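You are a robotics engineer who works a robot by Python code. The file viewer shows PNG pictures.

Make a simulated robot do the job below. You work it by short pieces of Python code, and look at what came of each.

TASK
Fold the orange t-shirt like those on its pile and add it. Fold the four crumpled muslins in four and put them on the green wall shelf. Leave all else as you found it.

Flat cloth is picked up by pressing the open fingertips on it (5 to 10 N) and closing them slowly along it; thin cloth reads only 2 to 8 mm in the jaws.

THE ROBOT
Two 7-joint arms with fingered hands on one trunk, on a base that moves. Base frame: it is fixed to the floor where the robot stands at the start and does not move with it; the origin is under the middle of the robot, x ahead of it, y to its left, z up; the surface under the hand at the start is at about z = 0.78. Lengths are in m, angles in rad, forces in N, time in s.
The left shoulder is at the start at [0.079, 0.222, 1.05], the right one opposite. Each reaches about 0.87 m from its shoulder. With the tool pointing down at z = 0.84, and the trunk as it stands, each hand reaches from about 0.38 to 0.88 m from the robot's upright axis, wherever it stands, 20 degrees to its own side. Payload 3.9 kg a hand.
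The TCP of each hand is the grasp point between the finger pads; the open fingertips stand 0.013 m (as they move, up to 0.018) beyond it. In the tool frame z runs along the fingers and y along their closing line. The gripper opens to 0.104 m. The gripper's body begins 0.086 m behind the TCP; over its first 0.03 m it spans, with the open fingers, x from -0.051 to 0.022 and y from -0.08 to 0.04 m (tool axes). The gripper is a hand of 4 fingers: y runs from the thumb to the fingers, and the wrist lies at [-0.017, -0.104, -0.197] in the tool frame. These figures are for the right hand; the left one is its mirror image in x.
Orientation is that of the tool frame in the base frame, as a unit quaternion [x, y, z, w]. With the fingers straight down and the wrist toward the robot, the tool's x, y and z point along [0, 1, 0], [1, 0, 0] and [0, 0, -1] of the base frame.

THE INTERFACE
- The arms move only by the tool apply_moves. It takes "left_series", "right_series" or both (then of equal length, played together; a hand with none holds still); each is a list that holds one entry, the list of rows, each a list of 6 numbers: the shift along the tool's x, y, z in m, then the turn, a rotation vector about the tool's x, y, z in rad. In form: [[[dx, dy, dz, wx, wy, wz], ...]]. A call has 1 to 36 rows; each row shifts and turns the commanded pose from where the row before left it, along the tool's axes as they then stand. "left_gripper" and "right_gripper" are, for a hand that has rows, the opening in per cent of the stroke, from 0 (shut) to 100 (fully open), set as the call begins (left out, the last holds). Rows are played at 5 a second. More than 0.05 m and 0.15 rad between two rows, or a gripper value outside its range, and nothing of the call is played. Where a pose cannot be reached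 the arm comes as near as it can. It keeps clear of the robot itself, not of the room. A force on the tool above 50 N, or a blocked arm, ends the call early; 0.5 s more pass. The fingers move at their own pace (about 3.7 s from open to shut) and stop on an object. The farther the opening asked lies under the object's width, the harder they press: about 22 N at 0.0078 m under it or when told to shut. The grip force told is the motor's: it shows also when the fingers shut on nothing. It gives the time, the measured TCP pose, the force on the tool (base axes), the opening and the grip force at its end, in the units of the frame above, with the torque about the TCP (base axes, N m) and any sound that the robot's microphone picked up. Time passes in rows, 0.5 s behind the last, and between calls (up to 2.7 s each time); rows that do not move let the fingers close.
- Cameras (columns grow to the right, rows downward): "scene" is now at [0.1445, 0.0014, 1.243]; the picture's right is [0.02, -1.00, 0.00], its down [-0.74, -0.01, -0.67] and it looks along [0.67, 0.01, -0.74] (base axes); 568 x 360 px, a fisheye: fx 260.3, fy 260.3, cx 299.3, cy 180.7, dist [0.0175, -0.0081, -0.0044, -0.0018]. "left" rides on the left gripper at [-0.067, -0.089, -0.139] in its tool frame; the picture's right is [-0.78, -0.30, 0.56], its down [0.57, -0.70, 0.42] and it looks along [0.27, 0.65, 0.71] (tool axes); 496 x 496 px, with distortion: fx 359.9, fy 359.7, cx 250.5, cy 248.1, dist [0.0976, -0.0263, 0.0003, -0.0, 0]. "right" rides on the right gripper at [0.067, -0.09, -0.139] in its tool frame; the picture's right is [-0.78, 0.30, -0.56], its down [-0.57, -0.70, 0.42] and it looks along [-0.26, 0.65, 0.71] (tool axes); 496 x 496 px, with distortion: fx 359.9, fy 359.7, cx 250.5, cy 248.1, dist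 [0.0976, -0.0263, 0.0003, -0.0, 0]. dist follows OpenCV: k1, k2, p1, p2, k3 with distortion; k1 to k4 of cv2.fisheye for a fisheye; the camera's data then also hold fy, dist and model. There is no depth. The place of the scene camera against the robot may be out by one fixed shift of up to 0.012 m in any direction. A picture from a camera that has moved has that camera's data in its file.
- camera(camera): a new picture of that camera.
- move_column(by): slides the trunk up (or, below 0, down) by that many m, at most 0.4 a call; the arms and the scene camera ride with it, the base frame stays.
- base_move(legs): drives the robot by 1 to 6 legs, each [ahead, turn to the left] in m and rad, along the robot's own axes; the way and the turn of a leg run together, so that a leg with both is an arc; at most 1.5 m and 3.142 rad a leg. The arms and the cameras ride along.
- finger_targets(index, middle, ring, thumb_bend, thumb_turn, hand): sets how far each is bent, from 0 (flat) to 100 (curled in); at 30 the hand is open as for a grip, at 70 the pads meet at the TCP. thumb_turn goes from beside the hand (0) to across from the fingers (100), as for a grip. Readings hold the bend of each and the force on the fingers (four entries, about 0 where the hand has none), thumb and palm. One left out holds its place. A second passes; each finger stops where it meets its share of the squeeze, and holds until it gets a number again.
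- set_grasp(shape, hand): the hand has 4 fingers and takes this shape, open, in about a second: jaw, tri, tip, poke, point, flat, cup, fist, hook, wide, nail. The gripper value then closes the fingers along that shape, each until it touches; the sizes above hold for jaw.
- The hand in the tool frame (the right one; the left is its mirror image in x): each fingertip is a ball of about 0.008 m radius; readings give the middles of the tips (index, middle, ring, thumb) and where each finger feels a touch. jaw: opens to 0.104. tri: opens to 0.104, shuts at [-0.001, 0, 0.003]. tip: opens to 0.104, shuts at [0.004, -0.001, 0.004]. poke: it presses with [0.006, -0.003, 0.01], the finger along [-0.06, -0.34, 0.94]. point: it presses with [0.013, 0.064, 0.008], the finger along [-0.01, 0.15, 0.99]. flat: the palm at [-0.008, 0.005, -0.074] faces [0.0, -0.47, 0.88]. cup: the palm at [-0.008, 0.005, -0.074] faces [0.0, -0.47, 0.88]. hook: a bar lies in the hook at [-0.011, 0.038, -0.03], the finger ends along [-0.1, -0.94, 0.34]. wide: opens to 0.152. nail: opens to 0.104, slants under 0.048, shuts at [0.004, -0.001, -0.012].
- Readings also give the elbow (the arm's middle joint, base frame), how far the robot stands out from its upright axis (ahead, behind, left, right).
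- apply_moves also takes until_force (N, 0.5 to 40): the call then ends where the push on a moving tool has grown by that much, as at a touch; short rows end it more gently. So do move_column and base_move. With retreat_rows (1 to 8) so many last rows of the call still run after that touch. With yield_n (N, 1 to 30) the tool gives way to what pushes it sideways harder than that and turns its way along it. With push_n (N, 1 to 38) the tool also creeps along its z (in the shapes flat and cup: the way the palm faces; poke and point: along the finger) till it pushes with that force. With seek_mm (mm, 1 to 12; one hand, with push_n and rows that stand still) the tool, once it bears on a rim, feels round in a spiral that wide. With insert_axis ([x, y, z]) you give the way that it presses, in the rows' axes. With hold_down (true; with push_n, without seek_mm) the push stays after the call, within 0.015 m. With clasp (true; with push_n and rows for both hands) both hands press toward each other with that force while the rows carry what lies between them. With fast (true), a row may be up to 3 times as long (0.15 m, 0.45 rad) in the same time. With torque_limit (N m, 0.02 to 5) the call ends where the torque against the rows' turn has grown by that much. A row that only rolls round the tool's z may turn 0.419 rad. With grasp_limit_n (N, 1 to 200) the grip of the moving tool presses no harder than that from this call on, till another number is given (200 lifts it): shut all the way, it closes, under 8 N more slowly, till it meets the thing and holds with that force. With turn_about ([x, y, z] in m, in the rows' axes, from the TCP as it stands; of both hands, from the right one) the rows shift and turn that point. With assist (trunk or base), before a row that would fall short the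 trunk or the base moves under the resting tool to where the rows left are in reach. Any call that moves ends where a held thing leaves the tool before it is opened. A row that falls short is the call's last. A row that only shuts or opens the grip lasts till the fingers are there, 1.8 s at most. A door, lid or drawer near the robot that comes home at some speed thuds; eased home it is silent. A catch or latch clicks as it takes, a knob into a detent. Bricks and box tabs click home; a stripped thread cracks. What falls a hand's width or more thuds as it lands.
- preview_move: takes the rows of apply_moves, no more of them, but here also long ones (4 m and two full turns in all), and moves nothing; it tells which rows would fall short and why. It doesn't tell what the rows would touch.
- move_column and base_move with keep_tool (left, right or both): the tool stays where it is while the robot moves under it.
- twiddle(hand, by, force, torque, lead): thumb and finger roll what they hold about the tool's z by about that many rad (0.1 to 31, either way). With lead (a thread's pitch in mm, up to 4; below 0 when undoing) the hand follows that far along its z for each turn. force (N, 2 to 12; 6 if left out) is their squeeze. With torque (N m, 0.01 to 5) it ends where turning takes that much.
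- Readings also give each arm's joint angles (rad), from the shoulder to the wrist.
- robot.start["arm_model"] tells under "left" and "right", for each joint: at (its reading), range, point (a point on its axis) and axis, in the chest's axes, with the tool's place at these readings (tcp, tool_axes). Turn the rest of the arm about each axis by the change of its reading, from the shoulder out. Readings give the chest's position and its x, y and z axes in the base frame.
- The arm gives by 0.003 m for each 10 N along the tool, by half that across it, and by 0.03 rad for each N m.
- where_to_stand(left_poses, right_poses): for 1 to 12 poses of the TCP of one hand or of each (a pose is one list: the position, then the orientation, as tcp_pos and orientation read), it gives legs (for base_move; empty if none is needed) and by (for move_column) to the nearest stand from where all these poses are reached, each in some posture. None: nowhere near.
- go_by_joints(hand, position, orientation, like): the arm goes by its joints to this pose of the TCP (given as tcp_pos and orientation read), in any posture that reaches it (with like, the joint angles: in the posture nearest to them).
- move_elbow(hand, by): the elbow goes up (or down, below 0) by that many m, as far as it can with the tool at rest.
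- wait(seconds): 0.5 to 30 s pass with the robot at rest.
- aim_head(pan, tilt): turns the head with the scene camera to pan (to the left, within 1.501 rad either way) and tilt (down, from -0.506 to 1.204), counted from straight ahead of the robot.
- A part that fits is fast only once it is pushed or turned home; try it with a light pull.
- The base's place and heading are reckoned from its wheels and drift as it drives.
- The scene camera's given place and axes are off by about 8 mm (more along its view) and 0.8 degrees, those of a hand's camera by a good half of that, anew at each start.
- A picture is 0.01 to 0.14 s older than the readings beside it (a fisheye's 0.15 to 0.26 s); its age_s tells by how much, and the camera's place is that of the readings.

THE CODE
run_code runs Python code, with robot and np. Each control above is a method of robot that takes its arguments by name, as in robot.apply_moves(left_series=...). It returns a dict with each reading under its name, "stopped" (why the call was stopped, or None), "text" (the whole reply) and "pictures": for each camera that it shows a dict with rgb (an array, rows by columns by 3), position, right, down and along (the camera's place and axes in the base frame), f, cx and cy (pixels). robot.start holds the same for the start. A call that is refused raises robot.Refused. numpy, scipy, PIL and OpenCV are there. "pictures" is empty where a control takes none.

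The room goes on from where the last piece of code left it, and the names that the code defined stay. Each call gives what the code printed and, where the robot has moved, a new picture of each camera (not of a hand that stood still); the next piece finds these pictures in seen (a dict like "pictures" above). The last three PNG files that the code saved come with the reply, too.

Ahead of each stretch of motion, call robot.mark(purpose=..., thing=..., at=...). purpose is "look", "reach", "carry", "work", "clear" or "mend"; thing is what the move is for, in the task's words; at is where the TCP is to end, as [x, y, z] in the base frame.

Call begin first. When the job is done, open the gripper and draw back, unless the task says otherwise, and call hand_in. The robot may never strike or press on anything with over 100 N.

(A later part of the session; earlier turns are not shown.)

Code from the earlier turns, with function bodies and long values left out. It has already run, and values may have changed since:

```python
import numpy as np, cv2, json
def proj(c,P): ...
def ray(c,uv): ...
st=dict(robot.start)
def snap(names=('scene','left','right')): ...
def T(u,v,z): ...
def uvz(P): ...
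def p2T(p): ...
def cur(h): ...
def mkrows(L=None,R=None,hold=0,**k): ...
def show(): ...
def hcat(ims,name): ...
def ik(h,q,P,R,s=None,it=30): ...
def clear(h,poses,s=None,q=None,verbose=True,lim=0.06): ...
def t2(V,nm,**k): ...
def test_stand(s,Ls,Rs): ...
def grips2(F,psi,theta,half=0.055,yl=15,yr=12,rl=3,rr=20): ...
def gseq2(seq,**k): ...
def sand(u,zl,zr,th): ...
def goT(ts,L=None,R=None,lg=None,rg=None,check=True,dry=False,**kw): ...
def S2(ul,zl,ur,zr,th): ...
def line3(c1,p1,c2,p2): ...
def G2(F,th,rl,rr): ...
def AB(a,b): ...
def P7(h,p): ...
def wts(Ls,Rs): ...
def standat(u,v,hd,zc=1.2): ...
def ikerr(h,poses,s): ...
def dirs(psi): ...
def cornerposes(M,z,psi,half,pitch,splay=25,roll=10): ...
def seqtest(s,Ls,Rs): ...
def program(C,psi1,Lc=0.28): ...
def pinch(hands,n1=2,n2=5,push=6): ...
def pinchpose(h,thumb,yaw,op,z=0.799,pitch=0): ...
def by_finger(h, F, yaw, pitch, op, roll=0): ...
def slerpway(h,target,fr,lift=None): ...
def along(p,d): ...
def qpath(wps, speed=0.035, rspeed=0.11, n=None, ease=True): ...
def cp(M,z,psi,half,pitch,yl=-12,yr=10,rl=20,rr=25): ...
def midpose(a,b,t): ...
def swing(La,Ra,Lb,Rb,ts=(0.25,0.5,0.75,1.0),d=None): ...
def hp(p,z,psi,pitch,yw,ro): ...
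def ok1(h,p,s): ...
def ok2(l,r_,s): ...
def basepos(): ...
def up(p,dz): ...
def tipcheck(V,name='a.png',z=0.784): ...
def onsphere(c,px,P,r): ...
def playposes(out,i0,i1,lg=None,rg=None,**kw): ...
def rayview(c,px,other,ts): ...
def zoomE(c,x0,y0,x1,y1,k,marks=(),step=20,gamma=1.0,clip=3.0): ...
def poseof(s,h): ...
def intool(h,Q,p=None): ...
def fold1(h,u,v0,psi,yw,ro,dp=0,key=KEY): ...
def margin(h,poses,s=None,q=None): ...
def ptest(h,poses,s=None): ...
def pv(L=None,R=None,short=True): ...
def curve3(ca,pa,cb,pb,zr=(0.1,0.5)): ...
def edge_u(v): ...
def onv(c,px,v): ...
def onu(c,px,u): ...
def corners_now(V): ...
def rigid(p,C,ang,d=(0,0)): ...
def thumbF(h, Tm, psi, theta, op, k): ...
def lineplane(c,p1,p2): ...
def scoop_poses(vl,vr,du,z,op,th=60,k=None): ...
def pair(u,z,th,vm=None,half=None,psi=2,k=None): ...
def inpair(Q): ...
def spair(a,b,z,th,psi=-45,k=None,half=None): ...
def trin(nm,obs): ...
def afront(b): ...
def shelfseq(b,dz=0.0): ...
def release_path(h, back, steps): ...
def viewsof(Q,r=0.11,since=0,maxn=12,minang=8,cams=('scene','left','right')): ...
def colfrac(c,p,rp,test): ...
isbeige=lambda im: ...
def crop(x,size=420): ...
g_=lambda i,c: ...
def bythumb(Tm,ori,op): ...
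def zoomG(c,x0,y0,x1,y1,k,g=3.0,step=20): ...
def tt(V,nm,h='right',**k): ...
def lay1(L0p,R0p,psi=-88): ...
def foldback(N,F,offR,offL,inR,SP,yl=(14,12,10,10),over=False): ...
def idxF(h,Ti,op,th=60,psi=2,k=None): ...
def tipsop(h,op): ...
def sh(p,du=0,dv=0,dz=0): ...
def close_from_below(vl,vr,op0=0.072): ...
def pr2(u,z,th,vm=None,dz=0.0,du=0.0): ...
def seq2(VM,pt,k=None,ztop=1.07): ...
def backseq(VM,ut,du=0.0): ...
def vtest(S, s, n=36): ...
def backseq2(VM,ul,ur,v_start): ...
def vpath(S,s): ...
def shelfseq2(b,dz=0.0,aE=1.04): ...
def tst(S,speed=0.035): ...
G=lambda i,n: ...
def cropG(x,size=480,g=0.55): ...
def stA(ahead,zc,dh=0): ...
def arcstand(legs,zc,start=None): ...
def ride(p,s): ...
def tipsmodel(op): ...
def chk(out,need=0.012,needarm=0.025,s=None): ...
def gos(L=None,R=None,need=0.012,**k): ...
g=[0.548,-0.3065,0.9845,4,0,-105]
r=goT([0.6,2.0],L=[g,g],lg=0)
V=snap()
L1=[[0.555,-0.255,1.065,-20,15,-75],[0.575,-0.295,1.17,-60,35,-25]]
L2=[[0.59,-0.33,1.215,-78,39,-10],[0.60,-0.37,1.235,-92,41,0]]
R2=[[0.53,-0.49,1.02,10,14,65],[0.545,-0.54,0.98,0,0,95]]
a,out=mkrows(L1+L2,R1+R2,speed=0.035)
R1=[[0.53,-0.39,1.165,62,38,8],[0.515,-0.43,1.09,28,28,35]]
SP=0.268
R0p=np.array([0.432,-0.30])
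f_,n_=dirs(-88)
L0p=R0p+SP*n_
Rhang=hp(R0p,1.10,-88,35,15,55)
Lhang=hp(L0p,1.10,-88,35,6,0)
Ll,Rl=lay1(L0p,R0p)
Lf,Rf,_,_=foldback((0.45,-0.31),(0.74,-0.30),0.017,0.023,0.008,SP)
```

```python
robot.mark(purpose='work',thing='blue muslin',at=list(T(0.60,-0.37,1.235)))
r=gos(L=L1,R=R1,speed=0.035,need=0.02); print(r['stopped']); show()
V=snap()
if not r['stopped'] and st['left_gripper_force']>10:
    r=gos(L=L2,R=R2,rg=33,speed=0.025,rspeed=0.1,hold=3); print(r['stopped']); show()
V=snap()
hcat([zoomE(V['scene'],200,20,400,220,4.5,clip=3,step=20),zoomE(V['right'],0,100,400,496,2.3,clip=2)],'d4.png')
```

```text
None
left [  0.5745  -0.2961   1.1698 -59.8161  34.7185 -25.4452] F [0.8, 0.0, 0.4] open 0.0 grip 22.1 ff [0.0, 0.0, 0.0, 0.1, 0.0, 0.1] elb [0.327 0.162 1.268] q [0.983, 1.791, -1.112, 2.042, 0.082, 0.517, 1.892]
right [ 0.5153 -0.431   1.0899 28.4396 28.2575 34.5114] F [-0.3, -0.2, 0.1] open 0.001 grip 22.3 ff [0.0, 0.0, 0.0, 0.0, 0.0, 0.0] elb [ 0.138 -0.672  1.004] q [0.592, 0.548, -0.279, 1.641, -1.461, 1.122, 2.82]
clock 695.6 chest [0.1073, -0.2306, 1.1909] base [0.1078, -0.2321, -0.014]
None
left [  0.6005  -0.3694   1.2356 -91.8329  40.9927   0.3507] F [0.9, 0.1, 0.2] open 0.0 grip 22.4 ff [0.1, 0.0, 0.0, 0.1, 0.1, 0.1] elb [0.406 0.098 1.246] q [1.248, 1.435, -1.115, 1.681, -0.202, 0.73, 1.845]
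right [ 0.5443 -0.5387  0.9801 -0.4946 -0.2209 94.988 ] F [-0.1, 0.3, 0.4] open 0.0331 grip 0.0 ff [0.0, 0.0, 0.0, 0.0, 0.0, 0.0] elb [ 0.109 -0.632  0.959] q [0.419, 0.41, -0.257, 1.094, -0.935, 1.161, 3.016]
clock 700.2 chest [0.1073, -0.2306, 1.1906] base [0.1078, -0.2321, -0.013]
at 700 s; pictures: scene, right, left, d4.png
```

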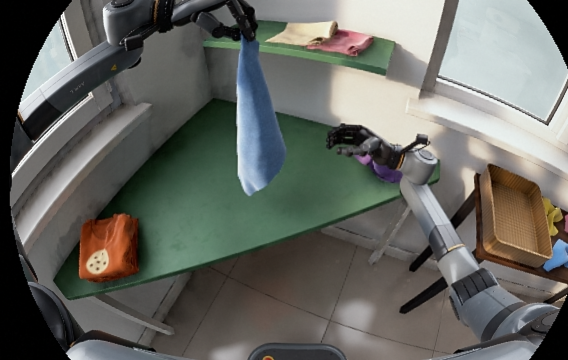

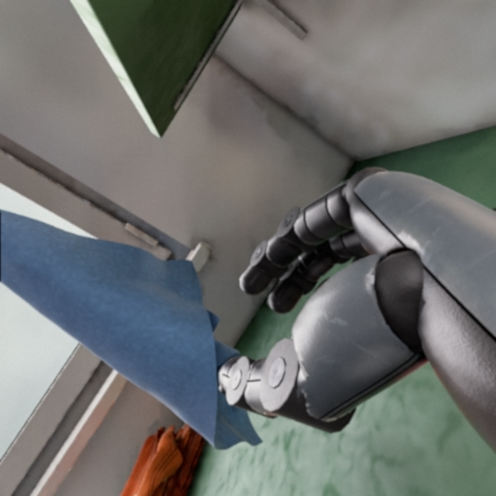

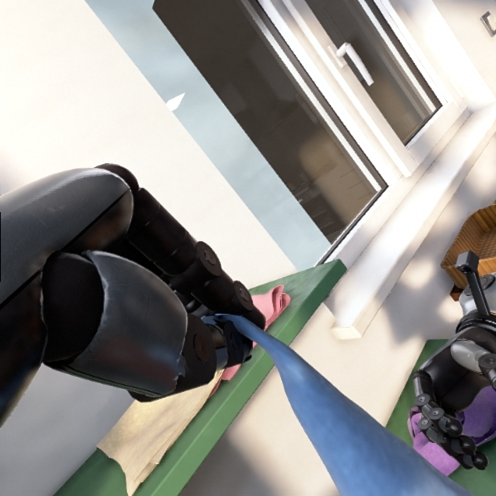

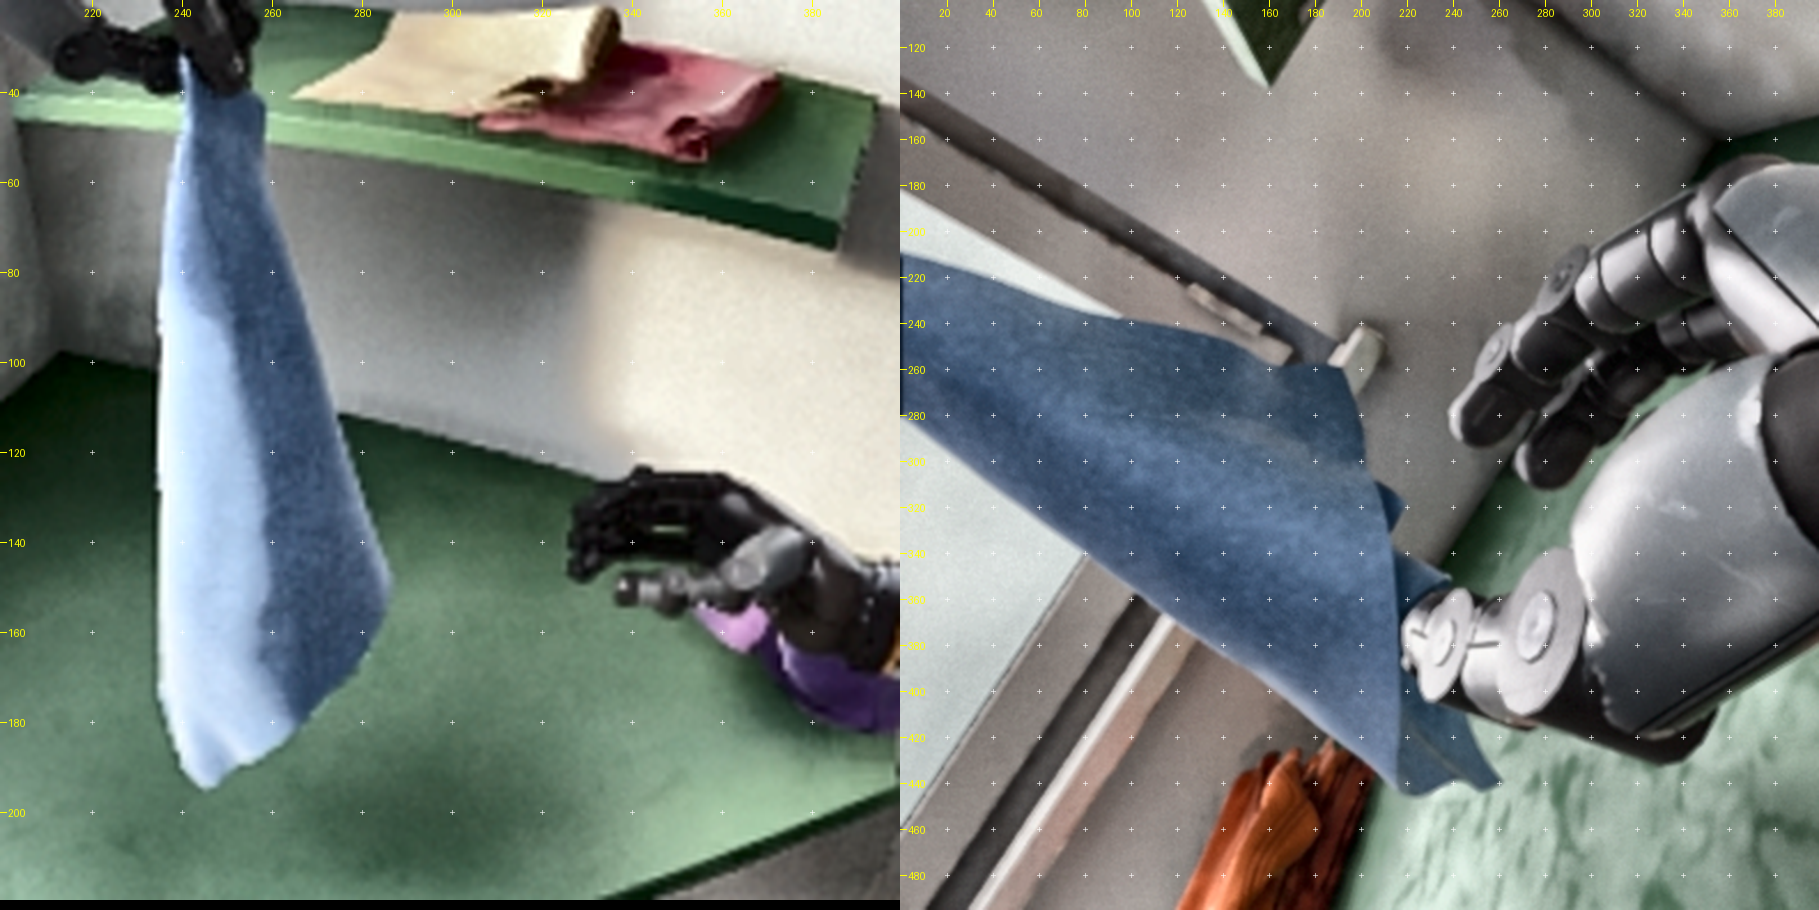

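```python
V=snap()
hcat([zoomE(V['right'],60,200,290,460,3.6,clip=4),zoomE(V['left'],180,290,460,496,3.6,clip=3)],'d5.png')
o=curve3(V['right'],[(193,262),(200,285),(203,305),(212,335),(216,370),(217,400),(216,440)],V['scene'],[(278,125),(286,148),(285,157),(279,170),(265,182),(253,190),(246,194),(238,187),(235,175)],zr=(0.15,0.5))
for q,d in o: print('bottom hem',np.round(q,3),round(d,1),round(np.linalg.norm(q-np.array(cur('left')[:3])),3))
c=V['right']
for px in [(192,259),(216,318),(260,440)]:
    d=ray(c,[px])[0]; d/=np.linalg.norm(d)
    print(px,[(np.round(uvz(c['position']+d*t),3).tolist(),round(float(np.linalg.norm(uvz(c['position']+d*t)-np.array(cur('left')[:3]))),3)) for t in (0.28,0.32,0.36,0.40)])
```

```text
bottom hem [ 0.634 -0.429  1.012] 4.9 0.234
bottom hem [ 0.62  -0.426  0.997] 0.1 0.246
bottom hem [ 0.604 -0.427  0.987] 0.1 0.255
bottom hem [ 0.584 -0.429  0.97 ] 0.1 0.272
bottom hem [ 0.564 -0.42   0.953] 0.1 0.289
bottom hem [ 0.551 -0.403  0.938] 0.1 0.303
bottom hem [ 0.541 -0.338  0.902] 0.1 0.34
(192, 259) [([0.613, -0.462, 1.017], 0.237), ([0.636, -0.429, 1.014], 0.232), ([0.659, -0.396, 1.011], 0.234), ([0.682, -0.364, 1.007], 0.242)]
(216, 318) [([0.586, -0.451, 0.979], 0.27), ([0.605, -0.417, 0.97], 0.27), ([0.624, -0.383, 0.961], 0.276), ([0.643, -0.349, 0.952], 0.287)]
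(260, 440) [([0.526, -0.45, 0.916], 0.338), ([0.536, -0.416, 0.899], 0.346), ([0.546, -0.381, 0.881], 0.359), ([0.557, -0.347, 0.863], 0.376)]
at 703 s; pictures: d5.png
```

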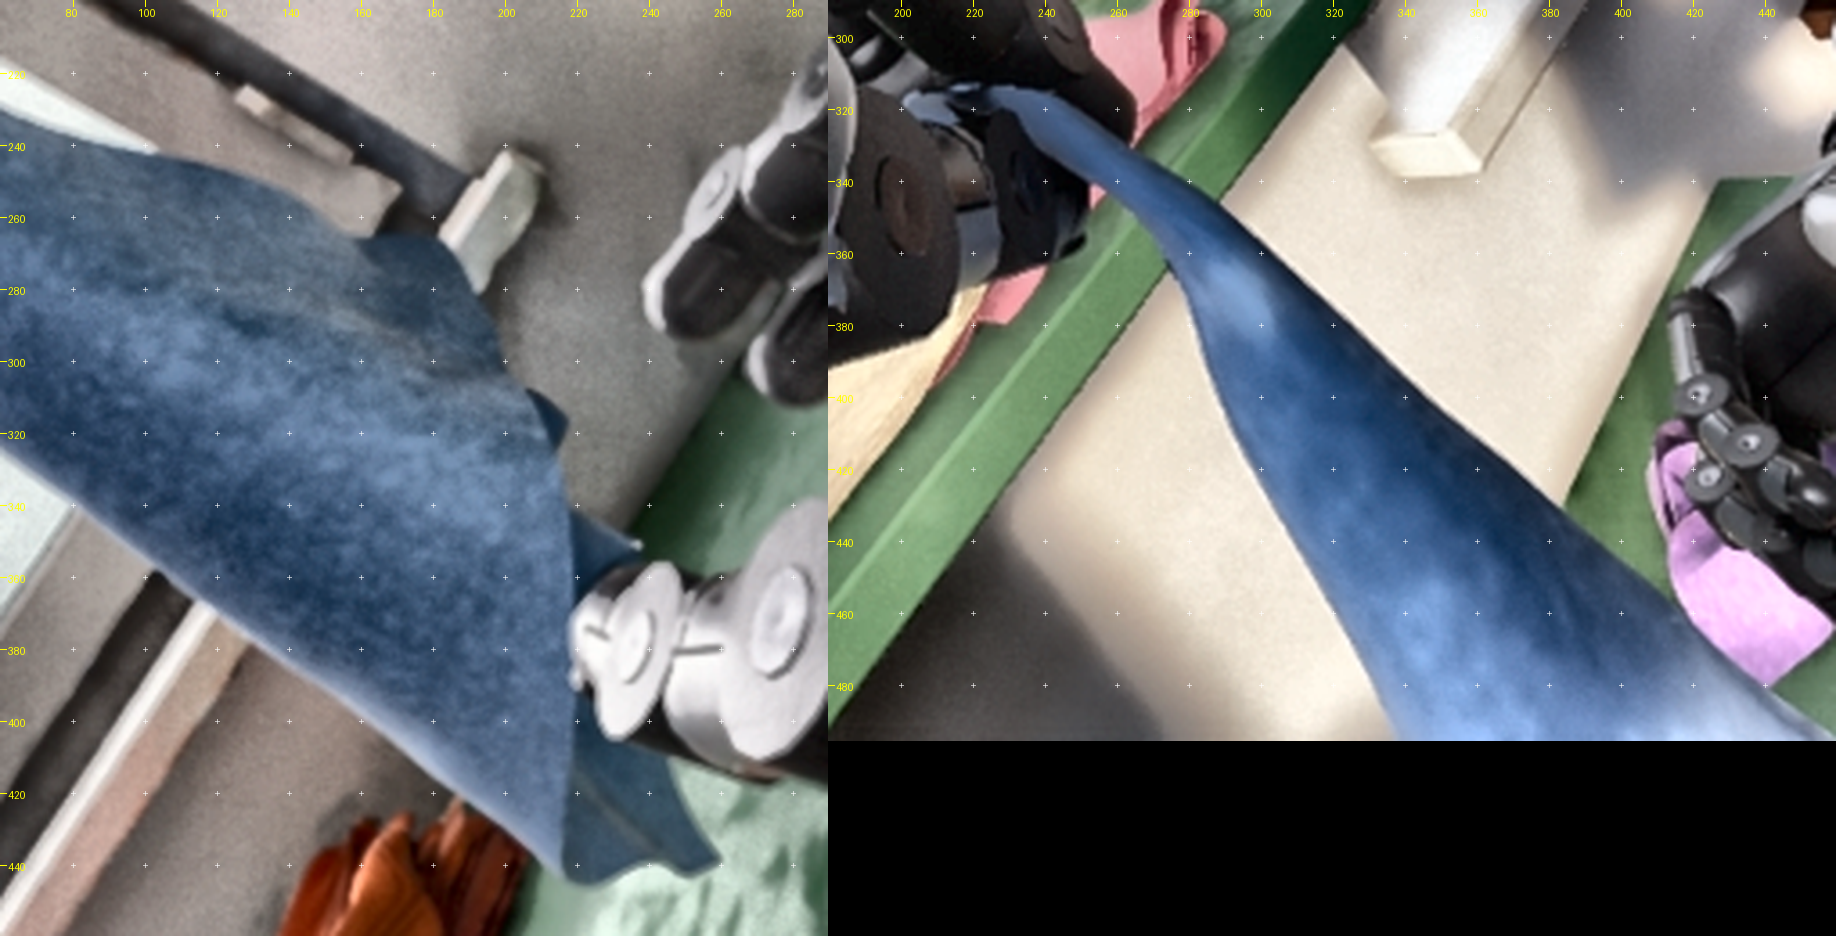

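```python
for Lt in ([0.53,-0.34,1.23,-150,30,0],[0.53,-0.34,1.23,-170,30,0],[0.53,-0.34,1.23,-160,15,0],[0.50,-0.32,1.23,-180,30,0],[0.50,-0.32,1.23,-180,15,0],[0.52,-0.33,1.23,-170,40,0]):
    S=[midpose(cur('left'),Lt,0.5),Lt]
    a,out=mkrows(S,None,speed=0.03)
    t=[l[:150] for l in robot.preview_move(**a)['text'].split('\n') if 'fingertips' not in l]
    q,m=clear('left',out['left'],verbose=False); print(Lt,t,np.round(q,2),m)
for Rt in ([0.54,-0.37,0.96,15,0,95],[0.54,-0.37,0.96,30,0,95],[0.54,-0.37,0.96,15,0,110]):
    print(Rt,pv(R=[Rt]))
```

```text
[0.53, -0.34, 1.23, -150, 30, 0] ['every row is in reach'] [ 1.51  0.98 -1.25  1.08 -0.28  1.85  1.57] 0.186
[0.53, -0.34, 1.23, -170, 30, 0] ['left hand would fall short: row 13, 14 (row 13: joint 6 at its end (1 is at the shoulder); short by 0.004 m and 0.087 rad; the last pose is in reach w'] [ 1.95  0.94 -2.04  1.07  0.09  2.    1.11] 0.164
[0.53, -0.34, 1.23, -160, 15, 0] ['every row is in reach'] [ 1.66  0.91 -1.32  1.   -0.47  1.99  1.46] 0.191
[0.5, -0.32, 1.23, -180, 30, 0] ['left hand would fall short: row 14, 15, 16 (row 14: joint 6 at its end (1 is at the shoulder); short by 0.006 m and 0.087 rad; the last pose is in rea'] [ 2.07  1.03 -2.13  1.26  0.05  2.    1.  ] 0.172
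[0.5, -0.32, 1.23, -180, 15, 0] ['left hand would fall short: row 16 (row 16: joint 6 at its end (1 is at the shoulder); short by 0.006 m and 0.087 rad; the last pose is in reach with '] [ 2.34  0.86 -2.47  1.23  0.04  2.    0.76] 0.191
[0.52, -0.33, 1.23, -170, 40, 0] ['left hand would fall short: row 13, 14 (row 13: joint 6 at its end (1 is at the shoulder); short by 0.001 m and 0.07 rad; no clear posture reaches the'] [ 1.72  1.01 -1.75  1.12  0.1   2.    1.27] 0.144
[0.54, -0.37, 0.96, 15, 0, 95] ['every row is in reach']
[0.54, -0.37, 0.96, 30, 0, 95] ['every row is in reach']
[0.54, -0.37, 0.96, 15, 0, 110] ['every row is in reach']
at 704 s; pictures: scene
```

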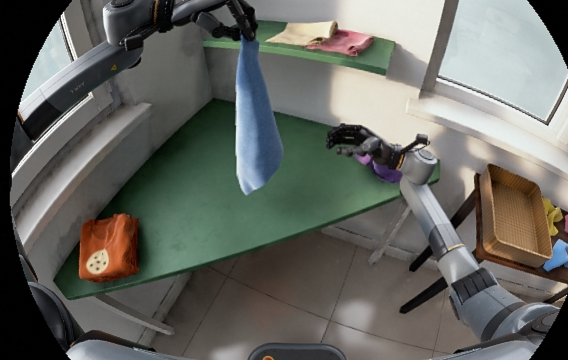

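```python
Lt=[0.54,-0.335,1.23,-158,15,0]; Rt=[0.535,-0.505,0.975,8,0,100]
robot.mark(purpose='reach',thing='blue muslin corner',at=list(T(0.57,-0.38,0.97)))
r=gos(L=[midpose(cur('left'),Lt,0.5),Lt],R=[midpose(cur('right'),Rt,0.5),Rt],speed=0.03,rspeed=0.085,hold=3); print(r['stopped']); show()
V=snap()
hcat([zoomE(V['scene'],200,20,400,240,4.2,clip=3,step=20),zoomE(V['right'],0,100,400,496,2.3,clip=3)],'d4.png')
```

```text
None
left [   0.5408   -0.335     1.2296 -158.1579   14.4977   -0.1439] F [0.4, 0.0, 0.2] open 0.0 grip 21.9 ff [0.0, 0.1, 0.1, 0.0, 0.0, 0.0] elb [ 0.462 -0.056  1.284] q [1.67, 0.918, -1.346, 0.976, -0.471, 1.988, 1.452]
right [  0.5356  -0.5049   0.9748   8.2389   0.3364 100.2808] F [-0.6, -0.2, 0.4] open 0.0331 grip 0.1 ff [0.1, 0.0, 0.0, 0.0, 0.0, 0.0] elb [ 0.13  -0.617  0.959] q [0.469, 0.347, -0.312, 0.986, -0.874, 1.292, 2.986]
clock 708.2 chest [0.1074, -0.2306, 1.19] base [0.1078, -0.2321, -0.014]
at 708 s; pictures: scene, right, left, d4.png
```

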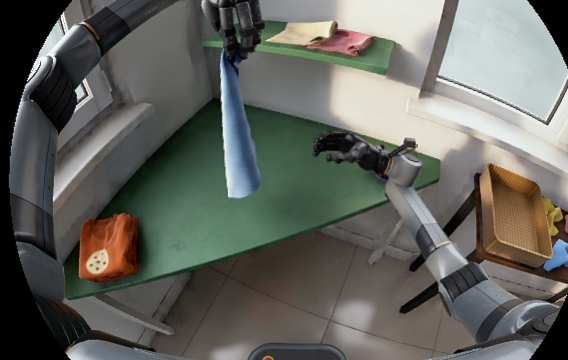

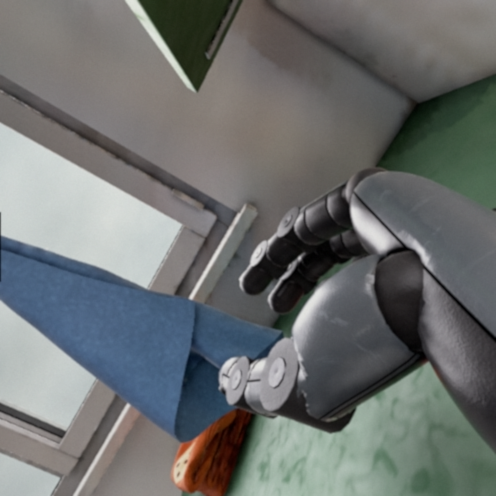

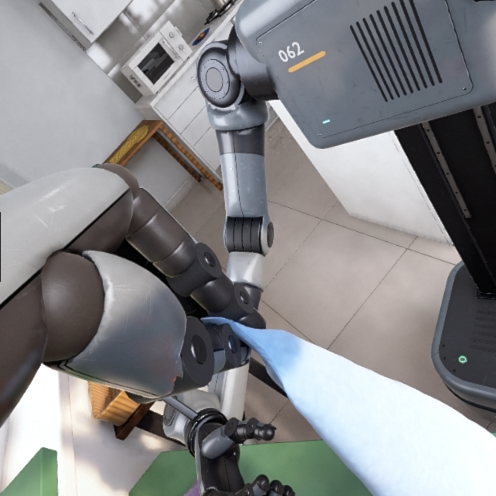

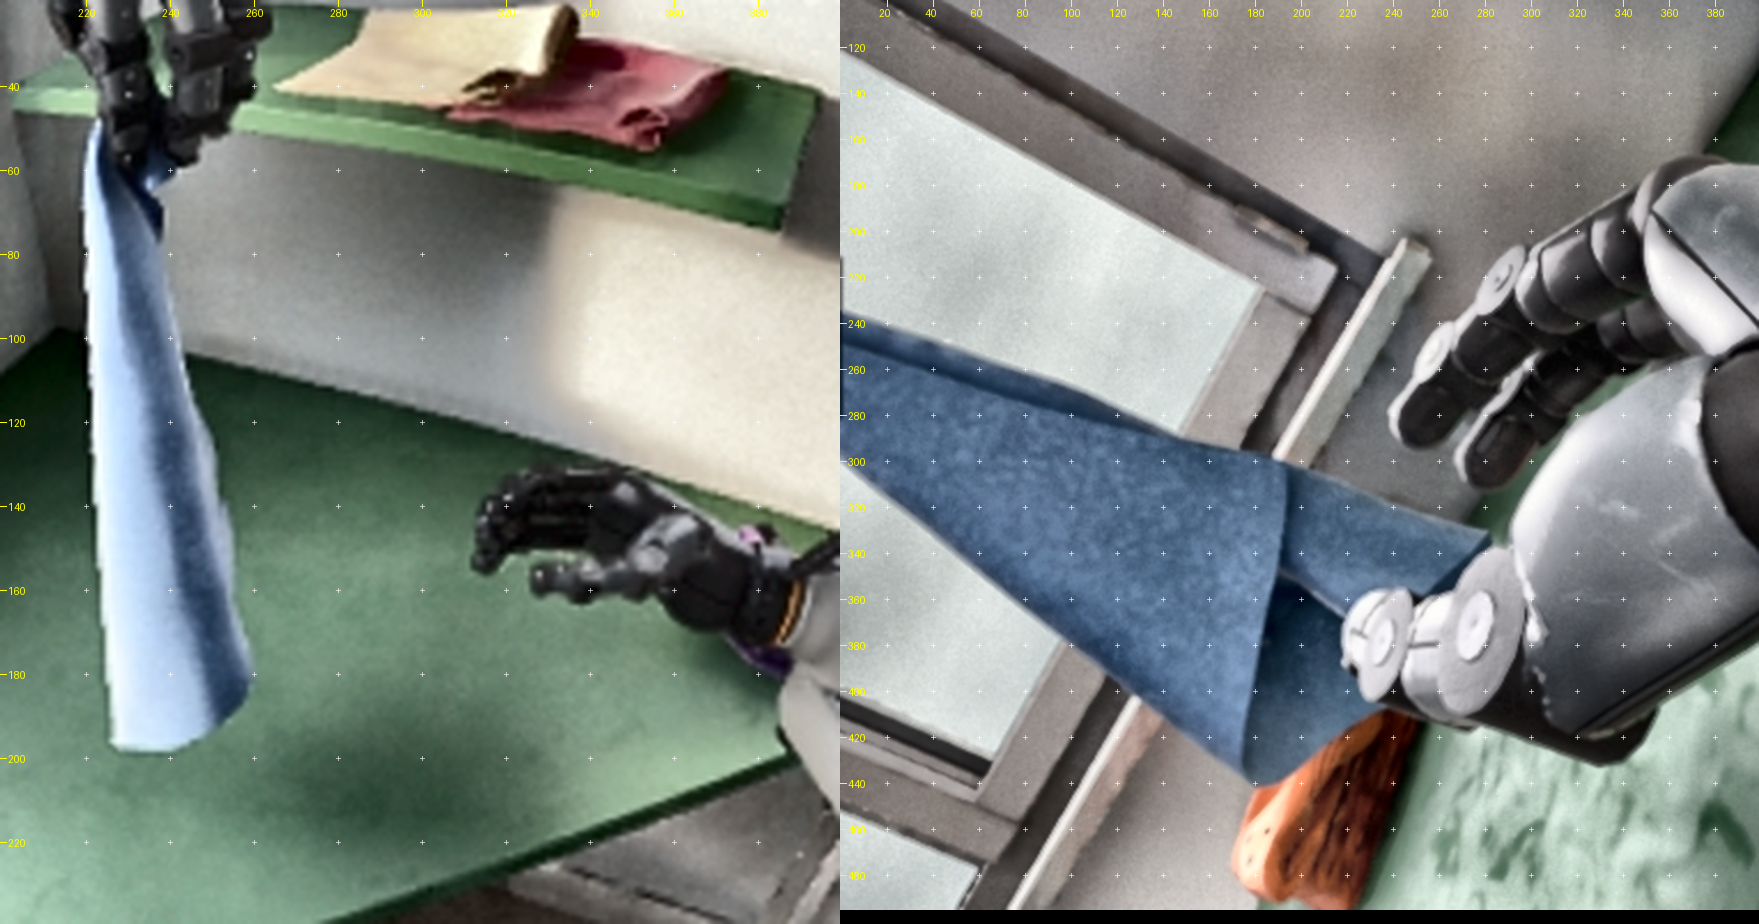

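```python
V=snap()
hcat([zoomE(V['scene'],200,30,300,220,4.8,clip=3,step=20),zoomE(V['right'],0,200,320,470,3.4,clip=4)],'d6.png')
hcat([zoomG(V['left'],180,280,380,440,5,g=1.6)],'d7.png')
```

```text
at 709 s; pictures: d6.png, d7.png
```

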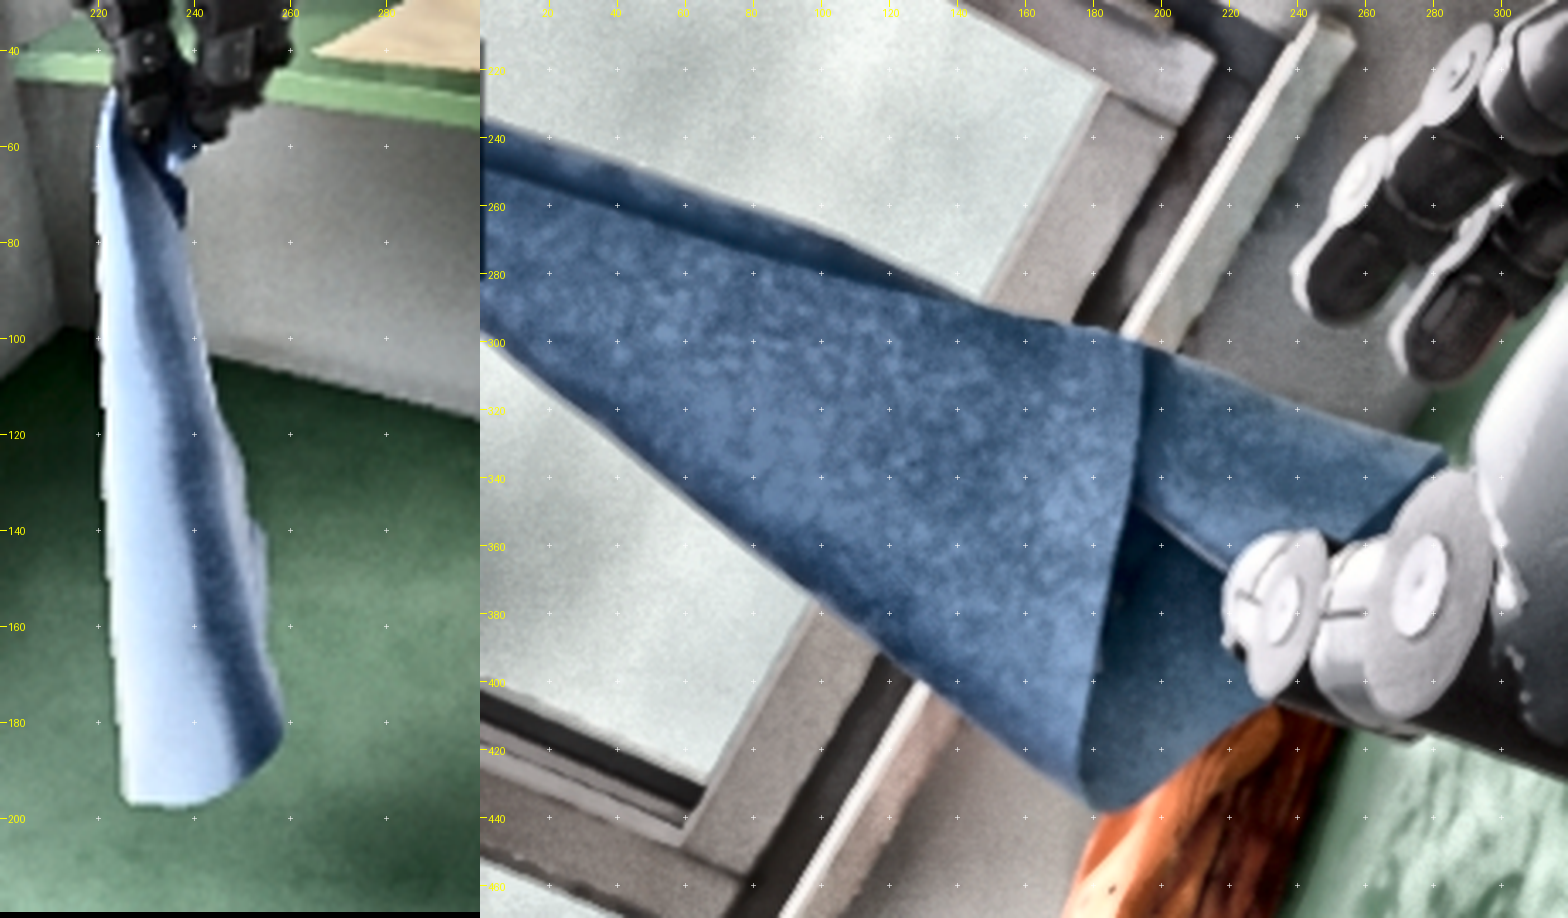

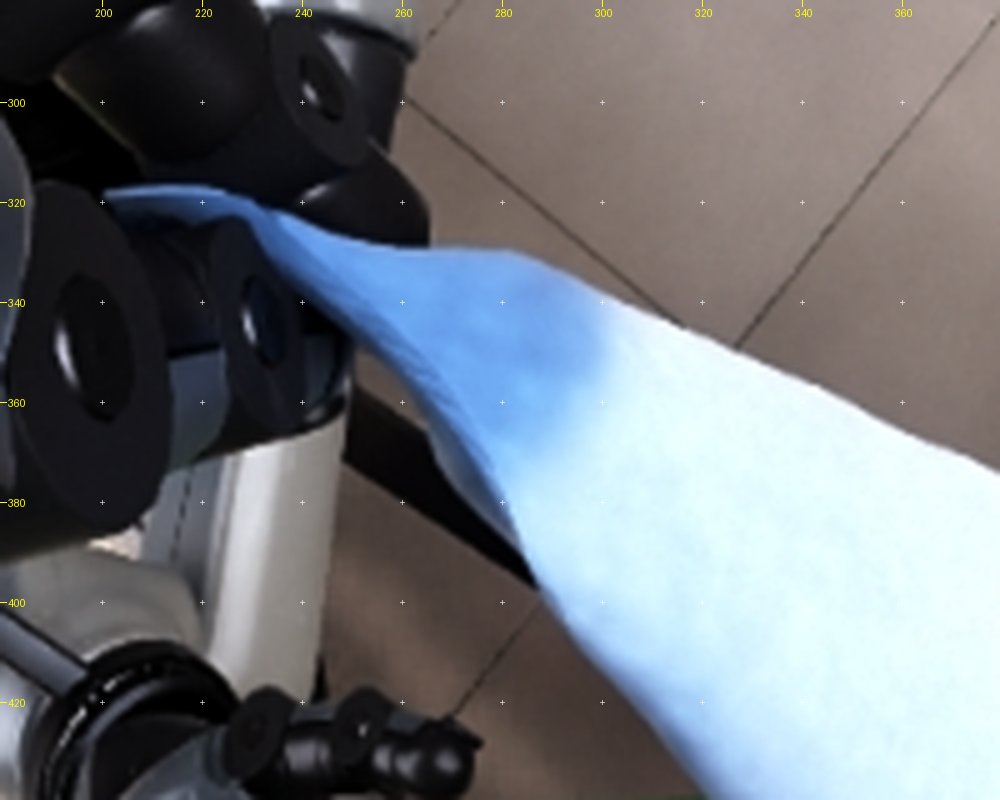

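```python
for sp in [(250,126),(254,140),(255,150)]:
    t2(V,'corner %s'%(sp,),right=(194,301),scene=sp)
o=curve3(V['right'],[(194,305),(193,335),(188,365),(181,400),(176,425),(182,437),(205,427),(230,409)],V['scene'],[(250,126),(254,140),(255,160),(258,182),(252,190),(244,195),(235,197),(225,196),(223,160)],zr=(0.15,0.5))
for q,d in o: print('bottom hem',np.round(q,3),round(d,1),round(np.linalg.norm(q-np.array(cur('left')[:3])),3))
c=V['right']
for px in [(283,332),(194,301)]:
    d=ray(c,[px])[0]; d/=np.linalg.norm(d)
    print(px,[(np.round(uvz(c['position']+d*t),3).tolist(),round(float(np.linalg.norm(uvz(c['position']+d*t)-np.array(cur('left')[:3]))),3),np.round(proj(V['scene'],c['position']+d*t)).tolist()) for t in (0.28,0.32,0.36,0.40)])
print(np.round(uvz(c['position']),3))
```

```text
corner (250, 126) [ 0.6012 -0.354   1.0141] [[np.float64(-8.2), np.float64(-18.9)], [np.float64(0.5), np.float64(8.7)]]
corner (254, 140) [ 0.5896 -0.3581  1.0019] [[np.float64(-1.4), np.float64(-3.6)], [np.float64(0.1), np.float64(1.6)]]
corner (255, 150) [ 0.5819 -0.3572  0.9937] [[np.float64(2.6), np.float64(8.0)], [np.float64(-0.2), np.float64(-3.4)]]
bottom hem [ 0.584 -0.357  0.997] 0.0 0.237
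bottom hem [ 0.561 -0.351  0.985] 0.1 0.246
bottom hem [ 0.538 -0.347  0.977] 0.0 0.253
bottom hem [ 0.522 -0.271  0.958] 0.1 0.28
bottom hem [ 0.495 -0.33   0.962] 0.1 0.272
bottom hem [ 0.491 -0.306  0.948] 1.2 0.287
bottom hem [ 0.506 -0.307  0.932] 0.3 0.301
bottom hem [ 0.534 -0.273  0.907] 0.0 0.329
(283, 332) [([0.573, -0.428, 0.934], 0.312, [287.0, 160.0]), ([0.587, -0.393, 0.922], 0.317, [272.0, 163.0]), ([0.602, -0.358, 0.909], 0.327, [257.0, 166.0]), ([0.617, -0.323, 0.897], 0.342, [243.0, 169.0])]
(194, 301) [([0.567, -0.412, 1.003], 0.241, [280.0, 142.0]), ([0.581, -0.374, 1.0], 0.236, [262.0, 143.0]), ([0.595, -0.337, 0.998], 0.238, [245.0, 144.0]), ([0.609, -0.3, 0.995], 0.247, [228.0, 145.0])]
[ 0.468 -0.673  1.02 ]
at 709 s; pictures: none, as the robot has not moved
```

```python
for Lt in ([0.54,-0.335,1.23,-155,45,0],[0.54,-0.335,1.23,-155,55,0],[0.54,-0.335,1.23,-150,60,0],[0.52,-0.32,1.24,-160,50,0],[0.54,-0.335,1.23,-150,45,-20],[0.52,-0.32,1.24,-150,50,-20],[0.52,-0.32,1.24,-170,50,20]):
    S=[midpose(cur('left'),Lt,0.5),Lt]
    a,out=mkrows(S,None,speed=0.03)
    t=[l[:150] for l in robot.preview_move(**a)['text'].split('\n') if 'fingertips' not in l]
    q,m=clear('left',out['left'],verbose=False); P_,R_=p2T(Lt); dd=uvz(R_@np.array([-np.sin(1.31),0,np.cos(1.31)]))
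    print(Lt,t,np.round(q,2),m,'d az',round(np.degrees(np.arctan2(dd[1],dd[0]))),'el',round(np.degrees(np.arcsin(dd[2]))))
```

```text
[0.54, -0.335, 1.23, -155, 45, 0] ['every row is in reach'] [ 1.48  0.89 -1.33  0.94 -0.04  1.98  1.51] 0.133 d az 126 el -11
[0.54, -0.335, 1.23, -155, 55, 0] ['every row is in reach'] [ 1.46  0.89 -1.43  0.97  0.15  1.98  1.48] 0.115 d az 127 el -9
[0.54, -0.335, 1.23, -150, 60, 0] ['every row is in reach'] [ 1.3   0.91 -1.19  1.05  0.09  1.86  1.57] 0.123 d az 133 el -7
[0.52, -0.32, 1.24, -160, 50, 0] ['every row is in reach'] [ 1.46  0.94 -1.35  1.06  0.05  2.    1.51] 0.136 d az 122 el -10
[0.54, -0.335, 1.23, -150, 45, -20] ['left hand would fall short: row 4, 5, 6, 7 (row 4: joint 6 at its end (1 is at the shoulder); short by 0.0 m and 0.087 rad; no clear posture reaches t'] [ 1.59  0.94 -1.64  1.    0.17  2.    1.6 ] 0.131 d az 116 el 4
[0.52, -0.32, 1.24, -150, 50, -20] ['left hand would fall short: row 4, 5, 6, 7, 8 (row 4: joint 6 at its end (1 is at the shoulder); short by 0.003 m and 0.087 rad; no clear posture reac'] [ 1.48  0.96 -1.46  1.08  0.15  2.    1.68] 0.131 d az 116 el 3
[0.52, -0.32, 1.24, -170, 50, 20] ['every row is in reach'] [ 1.33  0.99 -1.16  1.15 -0.01  1.89  1.38] 0.153 d az 128 el -22
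at 709 s; pictures: scene
```

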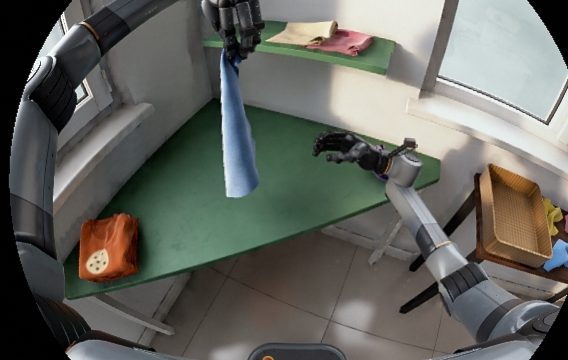

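```python
Lt=[0.53,-0.335,1.235,-157,55,0]
r=gos(L=[Lt],speed=0.03,rspeed=0.085,hold=3); print(r['stopped']); show()
V=snap()
hcat([zoomE(V['scene'],200,30,320,220,4.8,clip=3,step=20),zoomE(V['right'],0,160,320,470,3,clip=4)],'d6.png')
```

```text
None
left [   0.5293   -0.3357    1.2352 -156.9459   55.0475   -0.3119] F [0.6, -0.4, 0.2] open 0.0 grip 21.8 ff [0.0, 0.1, 0.0, 0.1, 0.0, 0.0] elb [ 0.471 -0.051  1.207] q [1.386, 0.857, -1.25, 0.981, 0.054, 1.976, 1.566]
right [  0.5355  -0.5049   0.9749   8.2389   0.3364 100.2808] F [-0.5, -0.1, 0.0] open 0.0331 grip 0.1 ff [0.0, 0.0, 0.0, 0.0, 0.0, 0.0] elb [ 0.13  -0.617  0.959] q [0.469, 0.347, -0.312, 0.988, -0.874, 1.292, 2.988]
clock 711.9 chest [0.1074, -0.2305, 1.1898] base [0.1078, -0.2321, -0.014]
at 712 s; pictures: scene, left, d6.png
```

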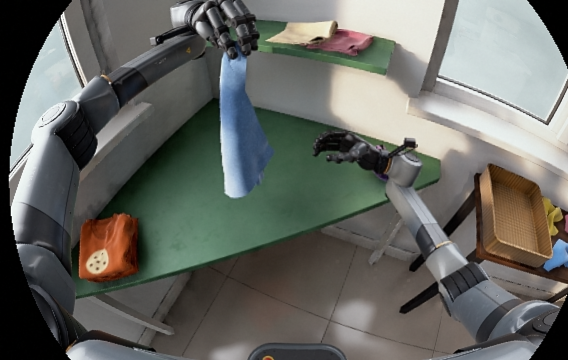

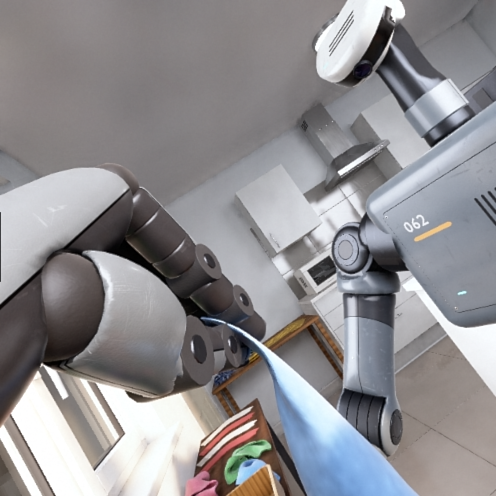

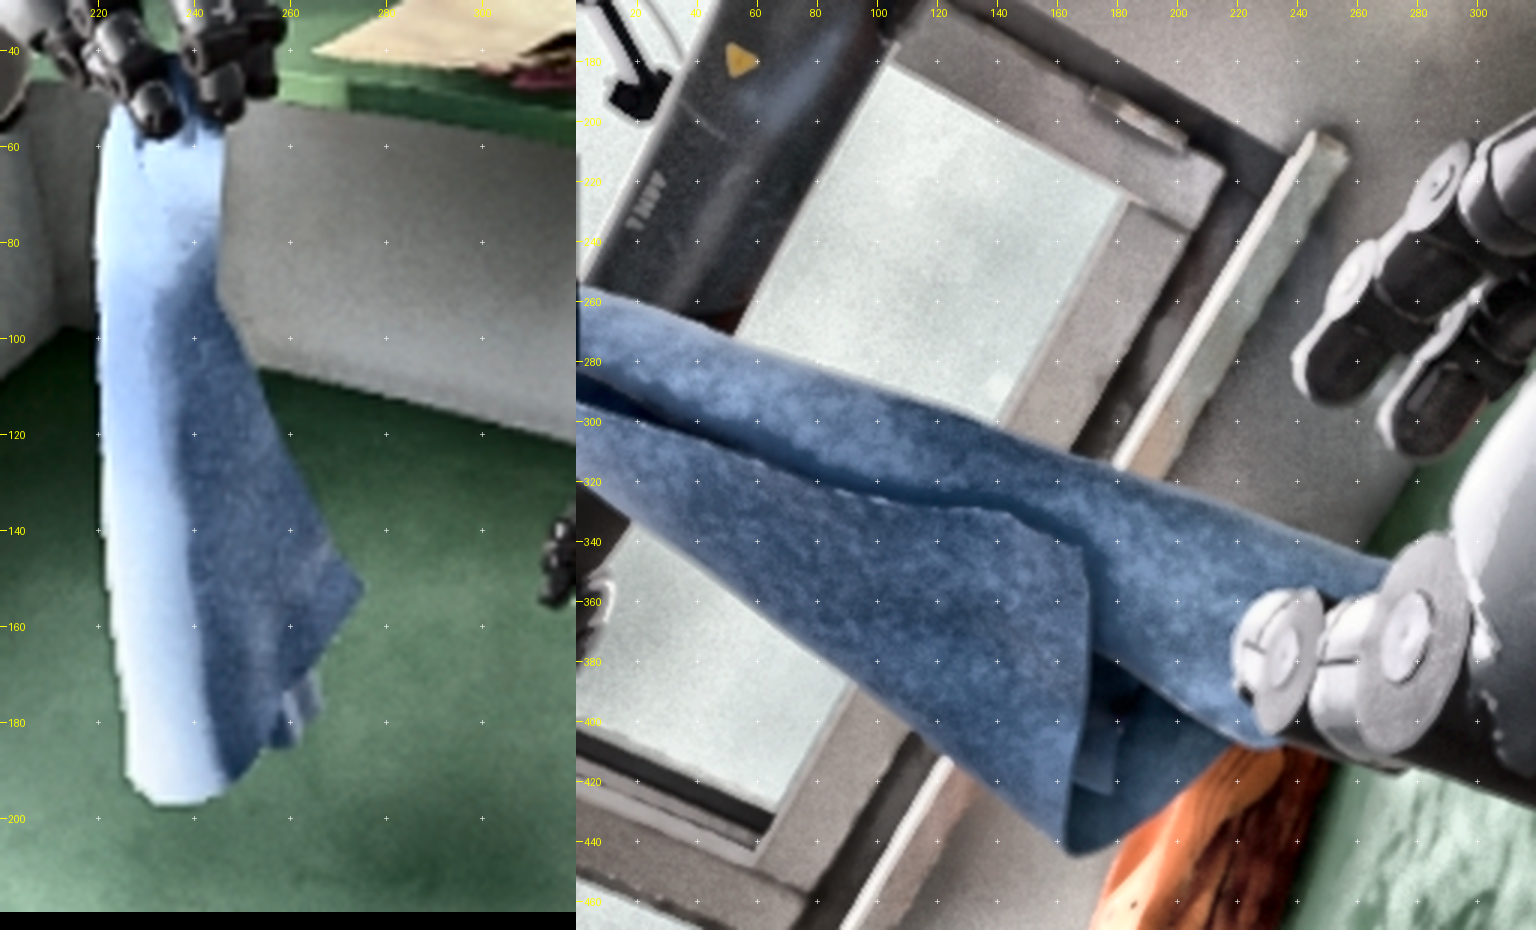

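```python
V=snap(); V1=V
hcat([zoomE(V['scene'],230,100,300,205,8,clip=3,step=10),zoomE(V['right'],60,280,260,460,4.6,clip=4)],'d6.png')
K=t2(V,'corner',right=(168,343),scene=(275,152))
o=curve3(V['right'],[(60,312),(100,325),(143,331)],V['scene'],[(245,89),(255,108),(263,128),(269,143),(275,152)],zr=(0.15,0.5))
for q,d in o: print('top hem',np.round(q,3),round(d,1))
o=curve3(V['right'],[(170,360),(170,385),(166,410),(163,438)],V['scene'],[(275,152),(268,161),(260,173),(254,185),(248,193),(240,197)],zr=(0.15,0.5))
for q,d in o: print('bottom hem',np.round(q,3),round(d,1))
```

```text
corner [ 0.5367 -0.3913  1.0046] [[np.float64(-0.4), np.float64(-1.2)], [np.float64(0.1), np.float64(0.5)]]
top hem [ 0.526 -0.369  1.085] 0.1
top hem [ 0.529 -0.376  1.055] 0.1
top hem [ 0.537 -0.384  1.025] 0.1
bottom hem [ 0.529 -0.375  0.995] 0.0
bottom hem [ 0.516 -0.355  0.984] 0.0
bottom hem [ 0.501 -0.339  0.976] 0.1
bottom hem [ 0.484 -0.316  0.965] 0.1
at 715 s; pictures: d6.png
```

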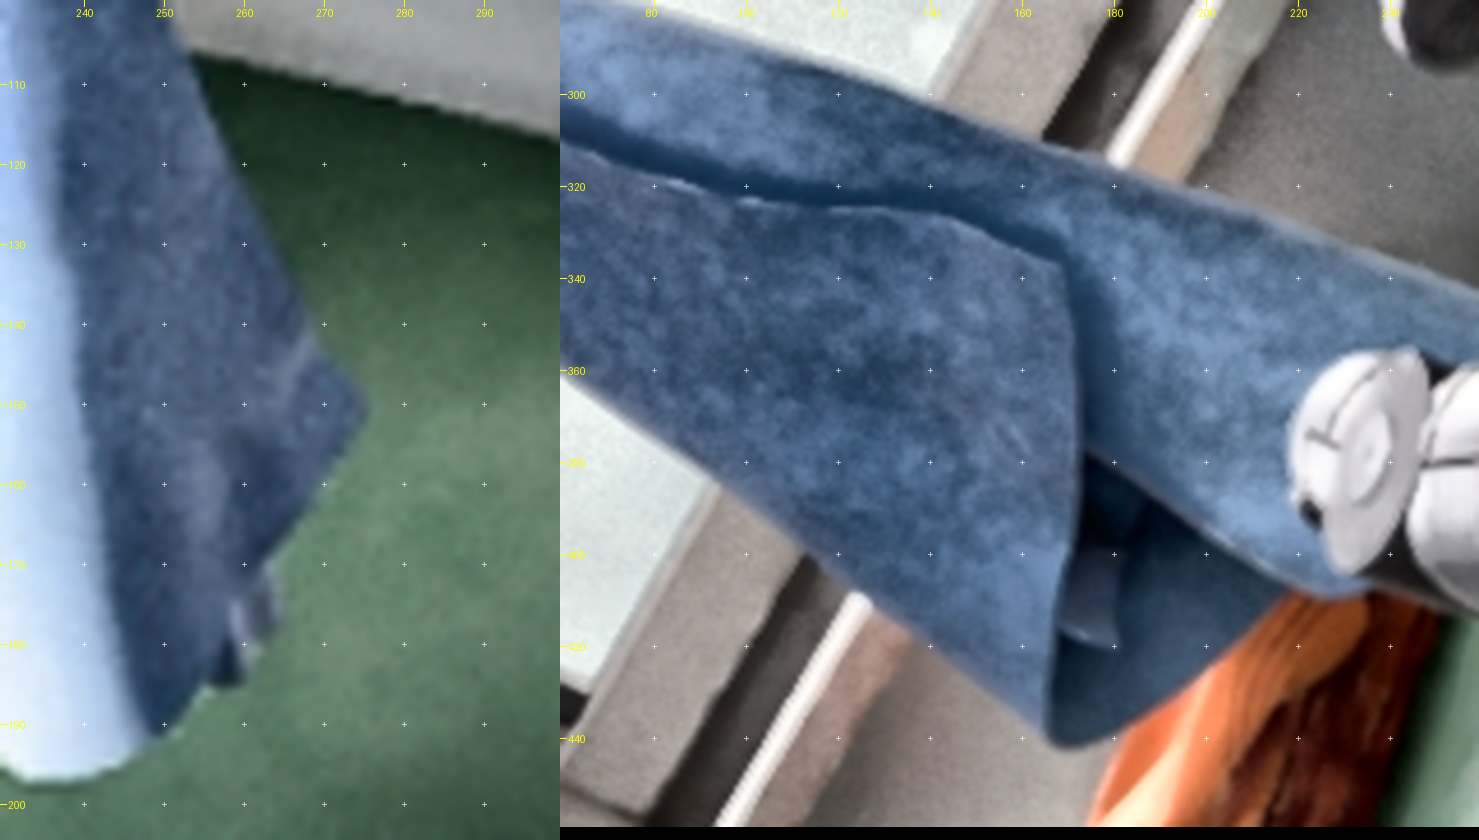

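```python
g=[0.527,-0.378,1.005,24,0,98]
pre=along(g,[0,0,-0.058])
print(pv(R=[pre,g]))
r=gos(R=[pre],rg=24,speed=0.02,rspeed=0.08,hold=1); print(r['stopped']); show()
V=snap()
hcat([zoomE(V['scene'],230,100,320,205,8,clip=3,step=10),zoomE(V['right'],100,250,320,470,4,clip=4)],'d6.png')
```

```text
['every row is in reach']
None
left [   0.5293   -0.3358    1.2352 -156.9459   55.0475   -0.3119] F [0.4, -0.4, 0.2] open 0.0 grip 21.8 ff [0.0, 0.1, 0.0, 0.1, 0.0, 0.1] elb [ 0.471 -0.051  1.207] q [1.386, 0.857, -1.25, 0.981, 0.054, 1.976, 1.566]
right [ 0.5502 -0.4305  0.997  24.0594 -0.5424 98.0324] F [-0.6, -0.1, 0.0] open 0.0231 grip 0.0 ff [0.0, 0.0, 0.0, 0.0, 0.1, 0.1] elb [ 0.195 -0.6    0.993] q [0.702, 0.265, -0.461, 0.785, -0.874, 1.44, 2.997]
clock 717.1 chest [0.1074, -0.2306, 1.1898] base [0.1078, -0.2321, -0.013]
at 717 s; pictures: scene, right, d6.png
```

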